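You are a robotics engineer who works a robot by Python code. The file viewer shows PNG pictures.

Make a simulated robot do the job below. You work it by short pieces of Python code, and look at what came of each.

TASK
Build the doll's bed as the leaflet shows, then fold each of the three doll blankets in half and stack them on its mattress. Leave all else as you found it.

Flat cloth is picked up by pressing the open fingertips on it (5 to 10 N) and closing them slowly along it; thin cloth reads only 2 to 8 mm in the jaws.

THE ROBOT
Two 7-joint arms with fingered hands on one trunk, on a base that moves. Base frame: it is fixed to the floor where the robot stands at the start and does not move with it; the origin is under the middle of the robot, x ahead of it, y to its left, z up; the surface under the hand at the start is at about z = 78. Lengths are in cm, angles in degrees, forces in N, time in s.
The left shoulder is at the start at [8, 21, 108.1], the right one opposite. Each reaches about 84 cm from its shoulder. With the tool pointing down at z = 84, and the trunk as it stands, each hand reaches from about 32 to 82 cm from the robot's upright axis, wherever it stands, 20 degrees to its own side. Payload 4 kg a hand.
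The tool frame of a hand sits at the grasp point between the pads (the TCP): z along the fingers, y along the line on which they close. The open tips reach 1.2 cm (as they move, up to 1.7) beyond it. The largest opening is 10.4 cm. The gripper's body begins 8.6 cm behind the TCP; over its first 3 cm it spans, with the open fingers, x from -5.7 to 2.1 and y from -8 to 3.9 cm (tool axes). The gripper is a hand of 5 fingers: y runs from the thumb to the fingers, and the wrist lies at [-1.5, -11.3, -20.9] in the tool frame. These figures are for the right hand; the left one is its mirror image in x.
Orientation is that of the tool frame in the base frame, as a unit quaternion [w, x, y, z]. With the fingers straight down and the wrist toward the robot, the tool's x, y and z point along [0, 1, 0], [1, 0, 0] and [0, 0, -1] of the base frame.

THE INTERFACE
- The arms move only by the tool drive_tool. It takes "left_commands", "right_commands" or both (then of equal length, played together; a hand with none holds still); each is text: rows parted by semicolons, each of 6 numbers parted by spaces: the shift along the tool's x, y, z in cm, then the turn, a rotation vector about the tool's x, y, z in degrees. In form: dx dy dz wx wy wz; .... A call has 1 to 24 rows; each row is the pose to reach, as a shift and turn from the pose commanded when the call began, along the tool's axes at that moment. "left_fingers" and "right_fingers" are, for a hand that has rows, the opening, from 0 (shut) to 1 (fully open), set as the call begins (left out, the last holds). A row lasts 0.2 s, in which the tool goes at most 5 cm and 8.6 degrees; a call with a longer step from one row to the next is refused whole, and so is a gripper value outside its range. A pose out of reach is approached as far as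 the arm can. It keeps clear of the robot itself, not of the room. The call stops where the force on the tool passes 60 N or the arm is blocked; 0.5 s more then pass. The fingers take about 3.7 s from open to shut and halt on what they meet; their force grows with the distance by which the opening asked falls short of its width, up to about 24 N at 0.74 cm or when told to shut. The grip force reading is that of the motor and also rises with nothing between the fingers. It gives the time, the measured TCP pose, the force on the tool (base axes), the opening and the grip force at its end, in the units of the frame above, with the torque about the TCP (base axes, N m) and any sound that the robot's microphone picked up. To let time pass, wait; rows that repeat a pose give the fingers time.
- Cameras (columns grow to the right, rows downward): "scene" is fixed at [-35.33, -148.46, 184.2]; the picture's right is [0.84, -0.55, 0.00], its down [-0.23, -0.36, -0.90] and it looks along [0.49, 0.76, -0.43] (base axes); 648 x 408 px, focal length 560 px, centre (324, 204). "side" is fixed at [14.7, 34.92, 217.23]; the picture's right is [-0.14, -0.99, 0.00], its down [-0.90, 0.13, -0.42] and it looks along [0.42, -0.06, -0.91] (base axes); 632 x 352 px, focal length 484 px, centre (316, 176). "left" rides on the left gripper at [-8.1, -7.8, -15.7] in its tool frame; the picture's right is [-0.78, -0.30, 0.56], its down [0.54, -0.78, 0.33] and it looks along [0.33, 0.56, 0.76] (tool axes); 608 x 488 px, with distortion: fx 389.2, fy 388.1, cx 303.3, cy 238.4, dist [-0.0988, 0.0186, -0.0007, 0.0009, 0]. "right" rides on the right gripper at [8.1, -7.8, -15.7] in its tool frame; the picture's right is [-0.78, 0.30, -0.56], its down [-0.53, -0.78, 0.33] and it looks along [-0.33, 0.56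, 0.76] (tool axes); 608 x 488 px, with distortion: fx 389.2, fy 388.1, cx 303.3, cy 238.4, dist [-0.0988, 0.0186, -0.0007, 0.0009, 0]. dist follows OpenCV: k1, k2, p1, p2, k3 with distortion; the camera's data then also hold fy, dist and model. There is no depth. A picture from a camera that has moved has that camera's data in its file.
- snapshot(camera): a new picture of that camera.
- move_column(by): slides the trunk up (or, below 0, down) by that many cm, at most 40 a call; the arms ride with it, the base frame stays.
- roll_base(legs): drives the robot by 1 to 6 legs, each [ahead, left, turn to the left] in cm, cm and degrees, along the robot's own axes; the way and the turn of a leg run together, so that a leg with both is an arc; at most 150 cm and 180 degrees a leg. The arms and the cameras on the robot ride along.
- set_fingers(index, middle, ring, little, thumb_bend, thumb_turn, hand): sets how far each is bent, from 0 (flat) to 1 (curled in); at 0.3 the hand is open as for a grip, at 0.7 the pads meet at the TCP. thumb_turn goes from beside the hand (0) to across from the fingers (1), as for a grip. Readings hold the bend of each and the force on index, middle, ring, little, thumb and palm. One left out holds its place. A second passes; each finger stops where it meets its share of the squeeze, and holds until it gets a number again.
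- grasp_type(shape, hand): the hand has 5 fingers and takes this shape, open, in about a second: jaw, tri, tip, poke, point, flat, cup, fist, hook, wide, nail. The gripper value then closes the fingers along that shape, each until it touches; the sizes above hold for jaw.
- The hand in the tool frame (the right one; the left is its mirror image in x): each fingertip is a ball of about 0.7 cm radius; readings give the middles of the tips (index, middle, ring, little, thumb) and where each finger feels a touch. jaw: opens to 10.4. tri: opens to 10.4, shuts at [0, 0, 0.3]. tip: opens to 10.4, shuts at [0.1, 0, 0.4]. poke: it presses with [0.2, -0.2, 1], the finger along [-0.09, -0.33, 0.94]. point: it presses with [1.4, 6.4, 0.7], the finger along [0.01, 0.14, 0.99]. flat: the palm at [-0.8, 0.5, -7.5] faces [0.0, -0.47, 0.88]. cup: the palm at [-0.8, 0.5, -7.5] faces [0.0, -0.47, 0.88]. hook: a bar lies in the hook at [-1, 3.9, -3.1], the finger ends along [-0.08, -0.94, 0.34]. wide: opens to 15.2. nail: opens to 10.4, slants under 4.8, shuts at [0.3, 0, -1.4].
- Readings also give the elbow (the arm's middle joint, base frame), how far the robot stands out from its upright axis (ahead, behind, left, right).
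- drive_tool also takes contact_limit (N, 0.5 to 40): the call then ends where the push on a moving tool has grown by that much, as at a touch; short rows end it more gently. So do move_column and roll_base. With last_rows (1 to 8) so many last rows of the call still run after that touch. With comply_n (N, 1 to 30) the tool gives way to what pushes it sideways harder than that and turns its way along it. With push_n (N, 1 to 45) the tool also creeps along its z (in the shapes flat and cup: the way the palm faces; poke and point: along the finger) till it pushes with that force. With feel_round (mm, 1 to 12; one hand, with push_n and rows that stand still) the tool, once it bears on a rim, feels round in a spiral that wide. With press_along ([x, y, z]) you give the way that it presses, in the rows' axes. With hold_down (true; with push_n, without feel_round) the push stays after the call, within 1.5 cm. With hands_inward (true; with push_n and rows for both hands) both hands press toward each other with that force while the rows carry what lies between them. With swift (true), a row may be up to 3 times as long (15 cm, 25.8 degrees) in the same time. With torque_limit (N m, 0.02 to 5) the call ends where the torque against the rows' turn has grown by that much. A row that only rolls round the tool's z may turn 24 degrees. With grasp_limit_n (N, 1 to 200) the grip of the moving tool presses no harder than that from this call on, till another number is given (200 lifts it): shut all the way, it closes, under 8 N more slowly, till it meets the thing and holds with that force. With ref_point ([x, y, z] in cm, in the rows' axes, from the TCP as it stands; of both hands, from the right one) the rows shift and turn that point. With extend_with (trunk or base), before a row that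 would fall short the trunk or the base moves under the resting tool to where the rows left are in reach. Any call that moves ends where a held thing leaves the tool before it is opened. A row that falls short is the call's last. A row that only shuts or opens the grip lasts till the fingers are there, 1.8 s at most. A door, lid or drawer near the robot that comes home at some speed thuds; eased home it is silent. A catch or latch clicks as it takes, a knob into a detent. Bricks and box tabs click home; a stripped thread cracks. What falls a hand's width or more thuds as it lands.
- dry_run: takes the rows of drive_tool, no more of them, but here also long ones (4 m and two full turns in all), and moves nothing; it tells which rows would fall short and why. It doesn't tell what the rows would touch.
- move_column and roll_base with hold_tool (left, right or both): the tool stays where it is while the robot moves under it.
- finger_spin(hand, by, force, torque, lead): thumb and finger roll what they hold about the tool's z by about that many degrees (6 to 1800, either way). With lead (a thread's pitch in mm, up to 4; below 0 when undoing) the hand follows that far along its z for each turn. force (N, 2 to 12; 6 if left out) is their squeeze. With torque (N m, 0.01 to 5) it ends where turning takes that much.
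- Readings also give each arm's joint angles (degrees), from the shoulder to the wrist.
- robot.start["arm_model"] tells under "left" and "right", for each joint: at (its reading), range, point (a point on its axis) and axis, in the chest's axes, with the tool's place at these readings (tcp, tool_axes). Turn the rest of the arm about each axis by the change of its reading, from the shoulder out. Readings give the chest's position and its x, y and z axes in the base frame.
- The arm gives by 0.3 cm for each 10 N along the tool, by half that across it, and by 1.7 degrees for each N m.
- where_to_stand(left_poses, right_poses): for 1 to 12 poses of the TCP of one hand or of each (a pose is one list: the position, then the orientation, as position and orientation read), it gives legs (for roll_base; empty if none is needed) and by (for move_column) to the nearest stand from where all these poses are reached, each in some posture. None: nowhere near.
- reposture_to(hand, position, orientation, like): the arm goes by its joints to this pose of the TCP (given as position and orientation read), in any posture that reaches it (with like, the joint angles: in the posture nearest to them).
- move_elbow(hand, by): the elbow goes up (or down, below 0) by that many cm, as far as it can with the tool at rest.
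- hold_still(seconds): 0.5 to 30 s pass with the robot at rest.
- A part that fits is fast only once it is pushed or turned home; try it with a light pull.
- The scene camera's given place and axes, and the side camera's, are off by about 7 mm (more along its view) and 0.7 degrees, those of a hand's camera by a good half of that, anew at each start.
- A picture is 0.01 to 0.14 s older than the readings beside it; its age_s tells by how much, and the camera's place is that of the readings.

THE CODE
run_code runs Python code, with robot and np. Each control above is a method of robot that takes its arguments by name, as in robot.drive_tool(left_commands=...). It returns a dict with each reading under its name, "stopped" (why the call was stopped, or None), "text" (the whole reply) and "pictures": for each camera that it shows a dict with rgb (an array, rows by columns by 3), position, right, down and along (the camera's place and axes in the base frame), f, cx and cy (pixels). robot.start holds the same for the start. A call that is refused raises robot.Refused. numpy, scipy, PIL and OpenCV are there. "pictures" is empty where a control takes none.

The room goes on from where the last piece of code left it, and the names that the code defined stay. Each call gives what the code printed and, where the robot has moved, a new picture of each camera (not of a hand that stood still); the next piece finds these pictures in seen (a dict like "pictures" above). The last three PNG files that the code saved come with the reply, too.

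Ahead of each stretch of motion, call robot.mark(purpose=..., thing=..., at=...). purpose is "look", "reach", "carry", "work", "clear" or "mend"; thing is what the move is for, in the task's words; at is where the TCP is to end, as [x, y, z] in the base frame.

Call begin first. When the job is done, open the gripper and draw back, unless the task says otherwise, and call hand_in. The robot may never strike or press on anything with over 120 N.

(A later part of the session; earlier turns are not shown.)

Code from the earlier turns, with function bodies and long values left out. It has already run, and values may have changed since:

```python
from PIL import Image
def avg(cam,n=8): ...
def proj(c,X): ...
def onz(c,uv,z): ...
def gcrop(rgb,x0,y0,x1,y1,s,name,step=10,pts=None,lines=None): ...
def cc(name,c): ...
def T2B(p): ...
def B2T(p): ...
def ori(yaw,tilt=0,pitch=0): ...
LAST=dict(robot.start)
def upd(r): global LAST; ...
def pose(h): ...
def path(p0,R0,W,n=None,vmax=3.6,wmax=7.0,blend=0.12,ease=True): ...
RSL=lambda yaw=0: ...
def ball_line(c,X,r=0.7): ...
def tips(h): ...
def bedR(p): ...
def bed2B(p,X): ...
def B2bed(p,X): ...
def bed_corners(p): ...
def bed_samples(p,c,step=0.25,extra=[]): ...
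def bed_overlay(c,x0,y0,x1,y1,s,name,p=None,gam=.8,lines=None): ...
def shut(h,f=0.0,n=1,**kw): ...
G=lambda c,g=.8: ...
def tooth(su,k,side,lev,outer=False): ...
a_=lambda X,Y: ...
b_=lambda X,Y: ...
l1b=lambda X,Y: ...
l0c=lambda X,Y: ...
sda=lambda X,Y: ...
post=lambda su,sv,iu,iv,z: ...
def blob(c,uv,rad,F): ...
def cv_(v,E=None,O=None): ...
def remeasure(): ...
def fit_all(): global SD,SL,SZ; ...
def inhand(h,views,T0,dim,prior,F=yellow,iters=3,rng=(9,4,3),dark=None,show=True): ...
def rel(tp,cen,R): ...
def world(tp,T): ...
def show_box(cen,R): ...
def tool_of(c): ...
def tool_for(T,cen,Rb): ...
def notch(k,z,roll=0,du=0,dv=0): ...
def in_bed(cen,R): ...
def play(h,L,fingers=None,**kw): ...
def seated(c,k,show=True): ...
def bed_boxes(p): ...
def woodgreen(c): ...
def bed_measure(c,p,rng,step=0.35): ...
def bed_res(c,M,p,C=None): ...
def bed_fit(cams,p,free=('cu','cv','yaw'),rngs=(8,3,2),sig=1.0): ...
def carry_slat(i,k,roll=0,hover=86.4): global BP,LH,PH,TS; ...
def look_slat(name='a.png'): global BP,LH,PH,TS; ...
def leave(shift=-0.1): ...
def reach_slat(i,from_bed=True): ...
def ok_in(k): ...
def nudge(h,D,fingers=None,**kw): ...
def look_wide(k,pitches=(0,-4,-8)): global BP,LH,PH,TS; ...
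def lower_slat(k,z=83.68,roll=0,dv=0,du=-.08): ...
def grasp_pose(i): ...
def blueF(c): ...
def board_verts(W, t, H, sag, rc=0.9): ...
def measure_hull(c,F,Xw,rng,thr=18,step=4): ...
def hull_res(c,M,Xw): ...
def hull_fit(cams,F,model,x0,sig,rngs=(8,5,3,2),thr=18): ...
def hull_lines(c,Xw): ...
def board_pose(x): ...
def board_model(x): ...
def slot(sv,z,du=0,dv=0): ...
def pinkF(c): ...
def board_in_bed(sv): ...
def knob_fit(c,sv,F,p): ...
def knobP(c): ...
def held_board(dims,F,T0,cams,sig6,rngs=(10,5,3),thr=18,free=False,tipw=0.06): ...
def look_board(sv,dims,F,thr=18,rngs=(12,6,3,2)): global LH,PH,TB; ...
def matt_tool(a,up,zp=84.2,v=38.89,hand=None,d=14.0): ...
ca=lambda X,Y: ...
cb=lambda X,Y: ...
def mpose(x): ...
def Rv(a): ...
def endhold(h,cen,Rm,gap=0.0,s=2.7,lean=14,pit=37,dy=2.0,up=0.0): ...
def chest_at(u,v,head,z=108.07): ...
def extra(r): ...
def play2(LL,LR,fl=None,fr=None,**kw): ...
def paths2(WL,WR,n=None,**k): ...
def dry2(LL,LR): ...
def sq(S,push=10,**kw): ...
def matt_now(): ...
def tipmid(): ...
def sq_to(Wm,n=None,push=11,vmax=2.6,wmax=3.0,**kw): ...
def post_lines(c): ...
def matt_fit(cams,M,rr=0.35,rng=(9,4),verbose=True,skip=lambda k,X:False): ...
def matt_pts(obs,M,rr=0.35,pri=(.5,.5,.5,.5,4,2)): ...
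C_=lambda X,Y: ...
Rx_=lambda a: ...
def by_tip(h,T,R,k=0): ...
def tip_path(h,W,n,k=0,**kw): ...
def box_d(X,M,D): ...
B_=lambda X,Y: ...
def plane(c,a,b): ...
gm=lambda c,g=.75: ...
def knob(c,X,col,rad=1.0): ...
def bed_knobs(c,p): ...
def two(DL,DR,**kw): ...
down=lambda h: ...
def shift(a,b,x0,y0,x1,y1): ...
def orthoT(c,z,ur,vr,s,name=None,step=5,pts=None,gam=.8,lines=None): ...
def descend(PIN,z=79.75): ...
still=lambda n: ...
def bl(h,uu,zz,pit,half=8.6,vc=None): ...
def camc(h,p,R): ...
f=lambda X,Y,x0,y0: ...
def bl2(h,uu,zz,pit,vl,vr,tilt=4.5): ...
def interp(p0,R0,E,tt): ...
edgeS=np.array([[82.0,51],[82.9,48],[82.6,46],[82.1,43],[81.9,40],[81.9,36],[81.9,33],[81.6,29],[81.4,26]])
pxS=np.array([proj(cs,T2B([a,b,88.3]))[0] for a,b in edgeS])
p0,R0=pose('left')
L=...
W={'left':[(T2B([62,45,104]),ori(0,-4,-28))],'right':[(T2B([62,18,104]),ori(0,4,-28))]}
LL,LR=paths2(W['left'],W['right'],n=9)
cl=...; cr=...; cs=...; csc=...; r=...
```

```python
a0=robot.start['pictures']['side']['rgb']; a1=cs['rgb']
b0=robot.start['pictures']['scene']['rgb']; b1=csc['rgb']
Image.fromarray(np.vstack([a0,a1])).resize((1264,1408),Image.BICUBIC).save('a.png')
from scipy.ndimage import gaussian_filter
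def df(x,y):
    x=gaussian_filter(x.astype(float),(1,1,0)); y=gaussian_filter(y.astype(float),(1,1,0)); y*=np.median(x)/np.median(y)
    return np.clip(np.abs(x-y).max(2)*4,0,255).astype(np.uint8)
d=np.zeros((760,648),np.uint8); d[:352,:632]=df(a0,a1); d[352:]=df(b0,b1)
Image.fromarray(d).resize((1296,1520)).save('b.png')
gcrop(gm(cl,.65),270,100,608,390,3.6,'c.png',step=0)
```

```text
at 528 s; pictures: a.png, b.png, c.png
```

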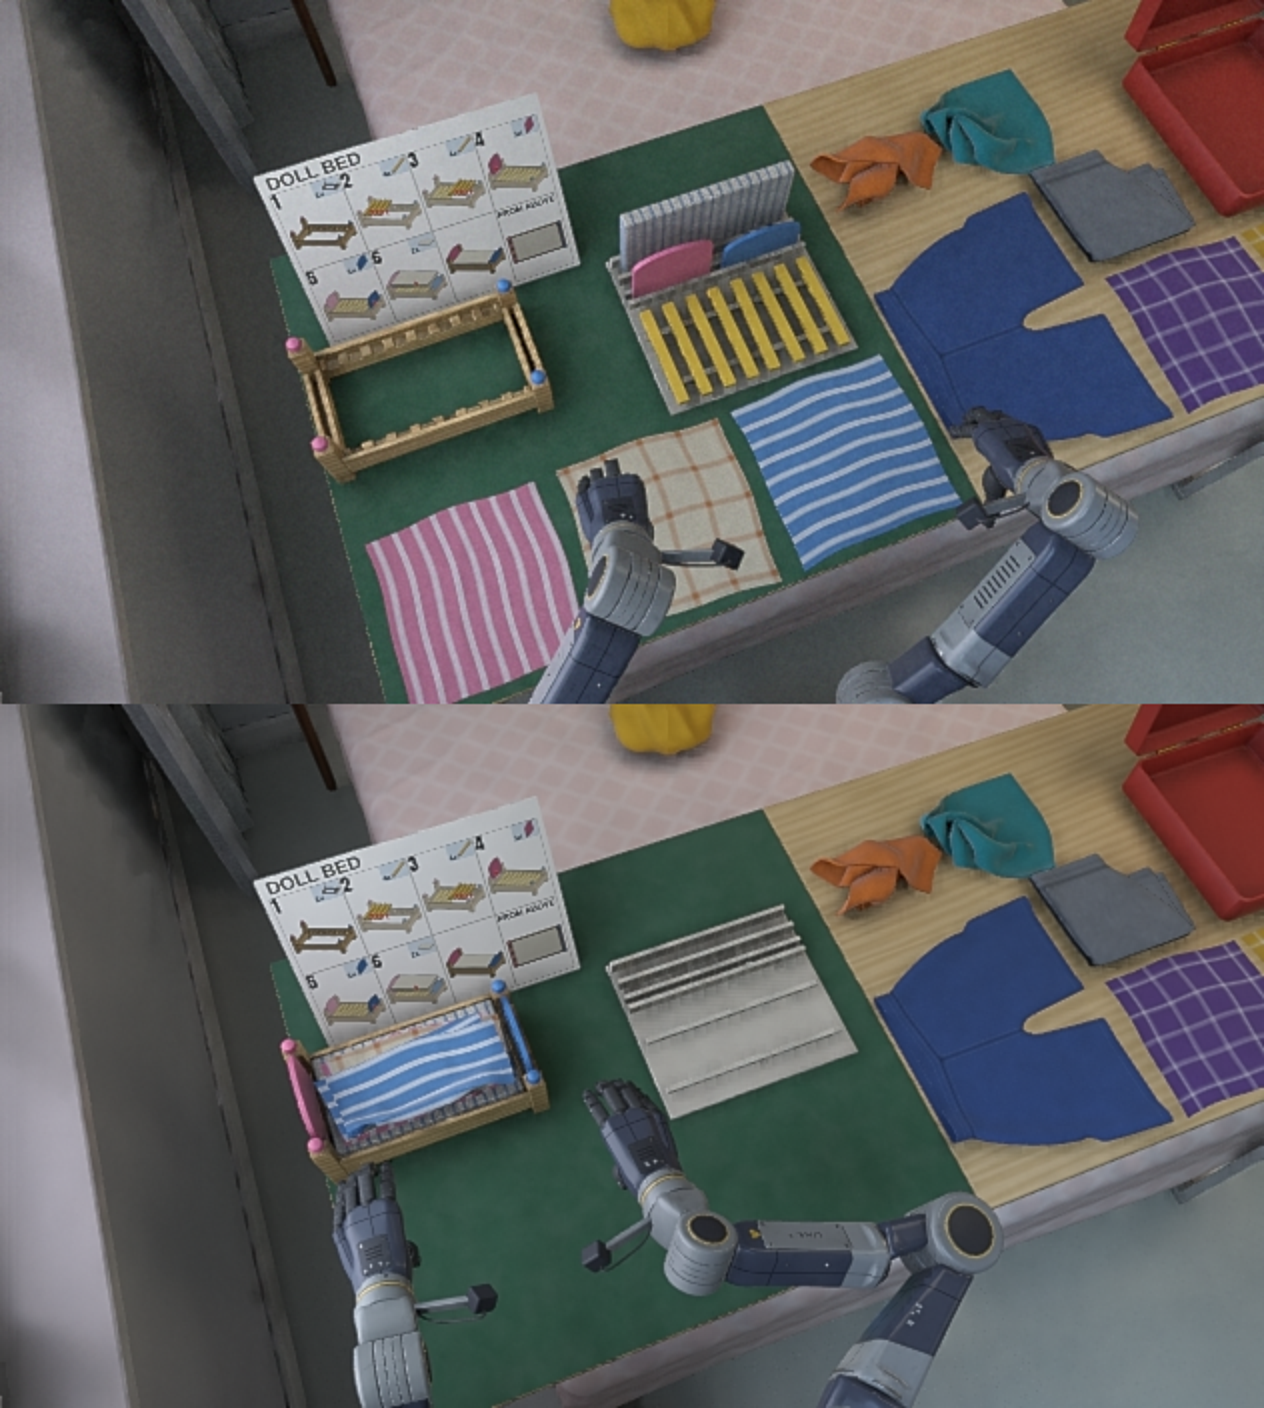

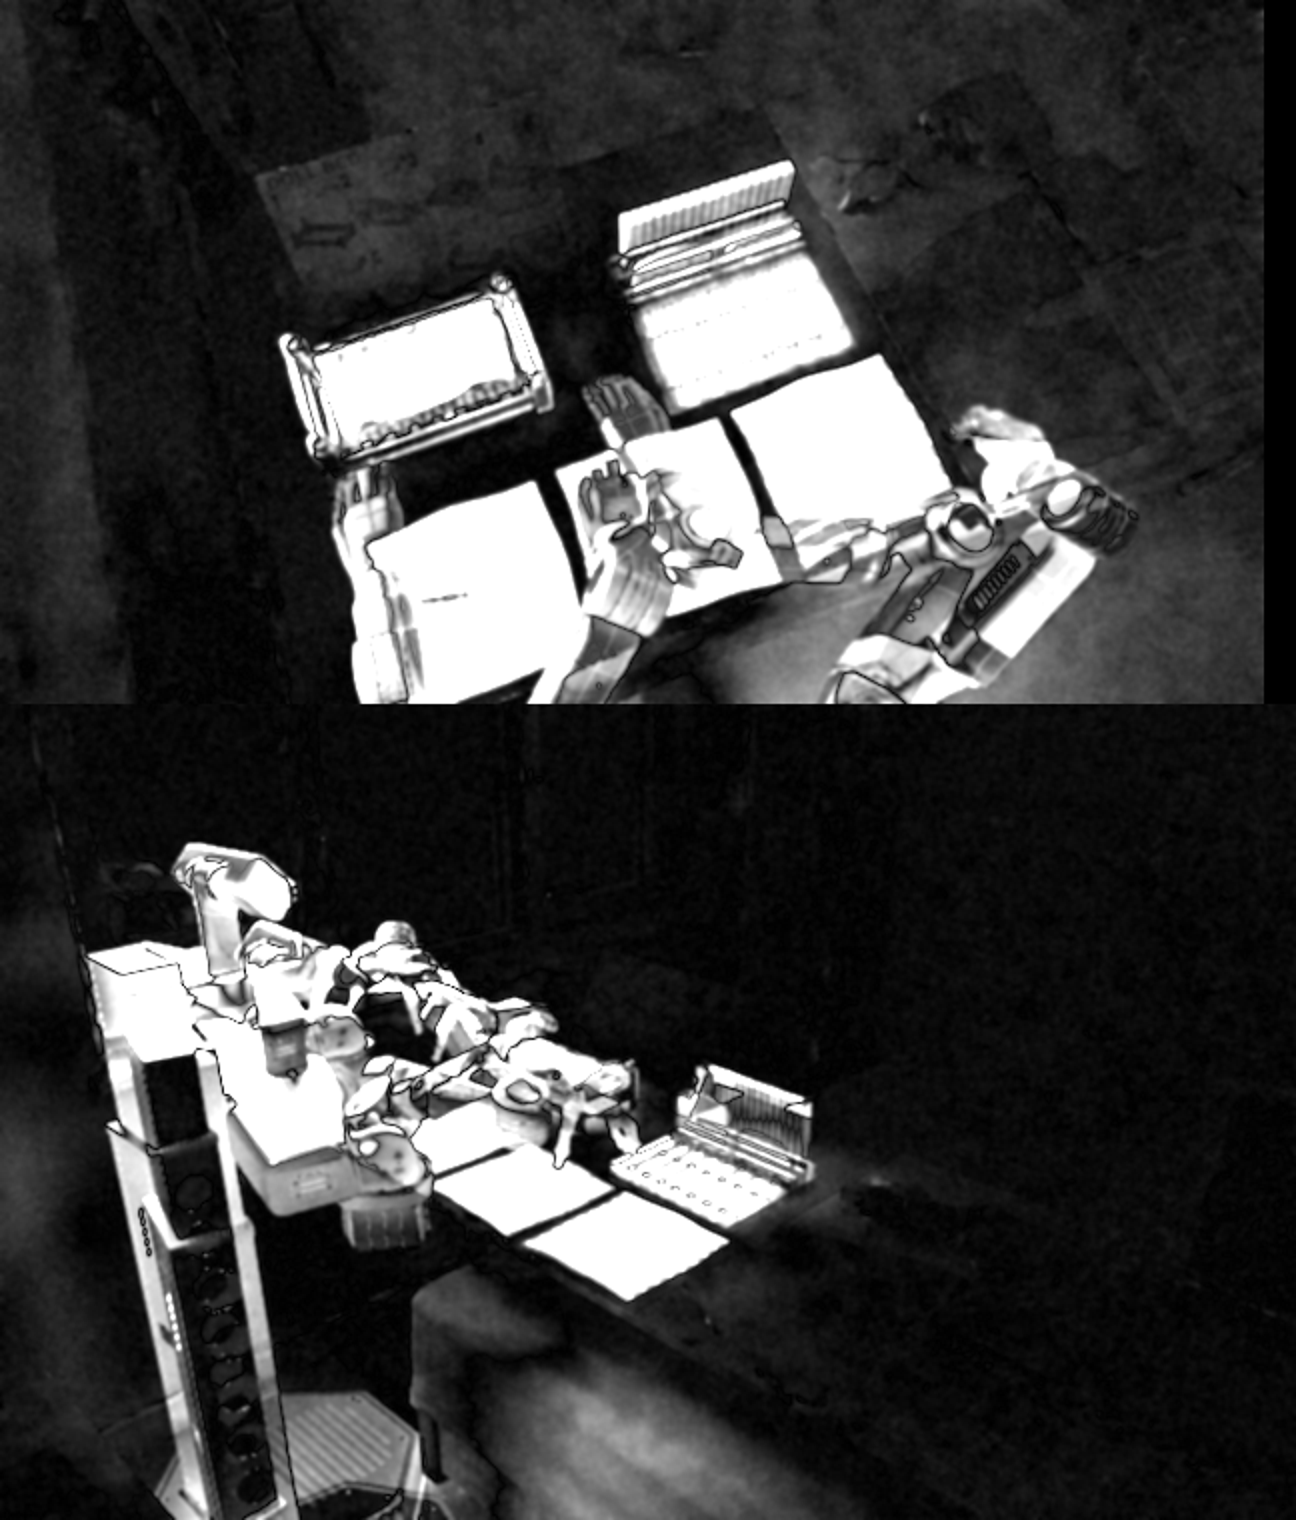

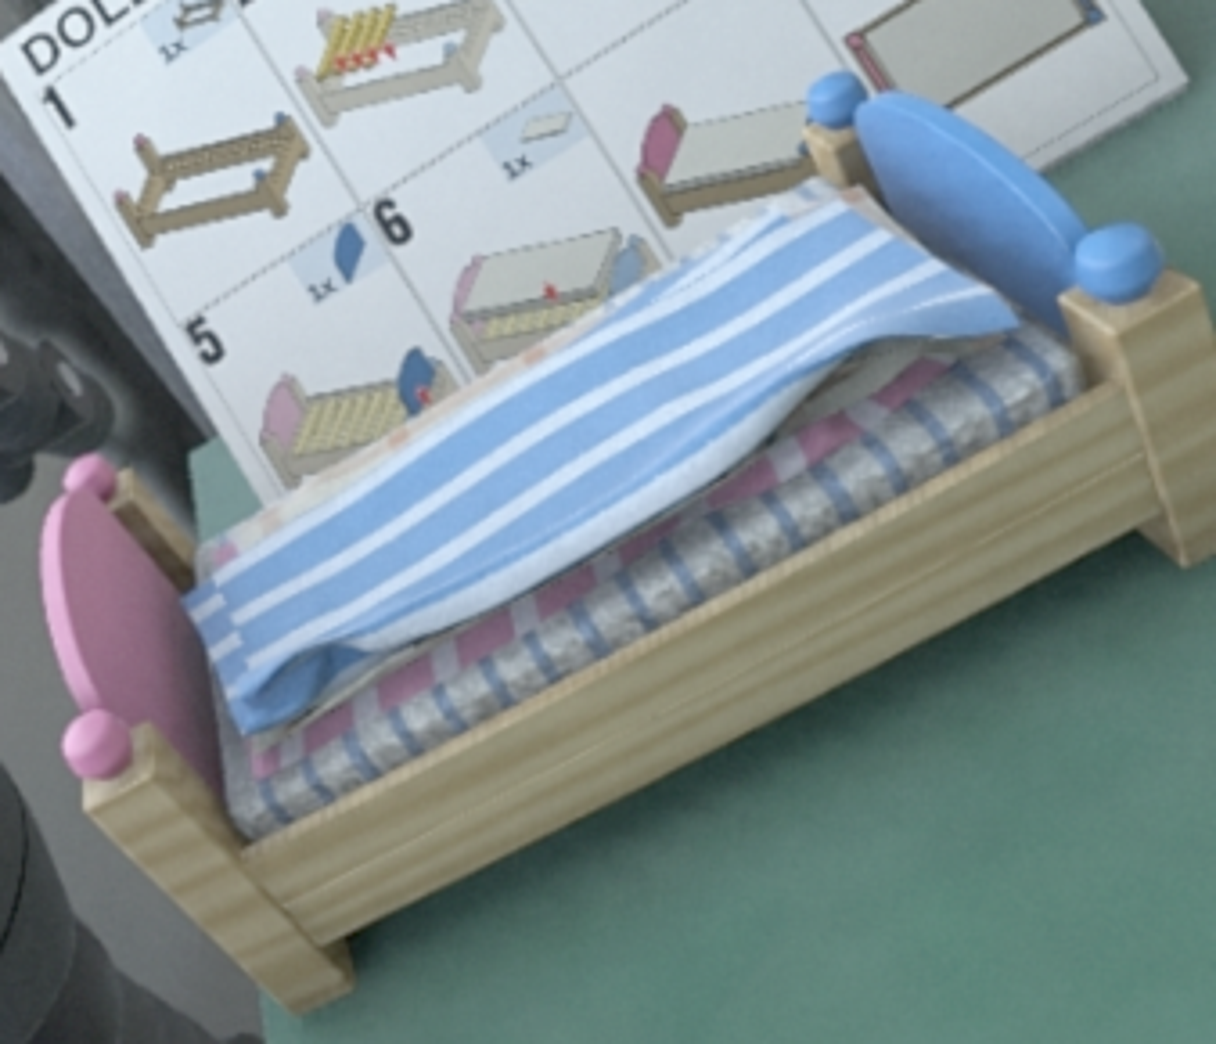

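Request:
hand_in()

```text
Handed in.
```

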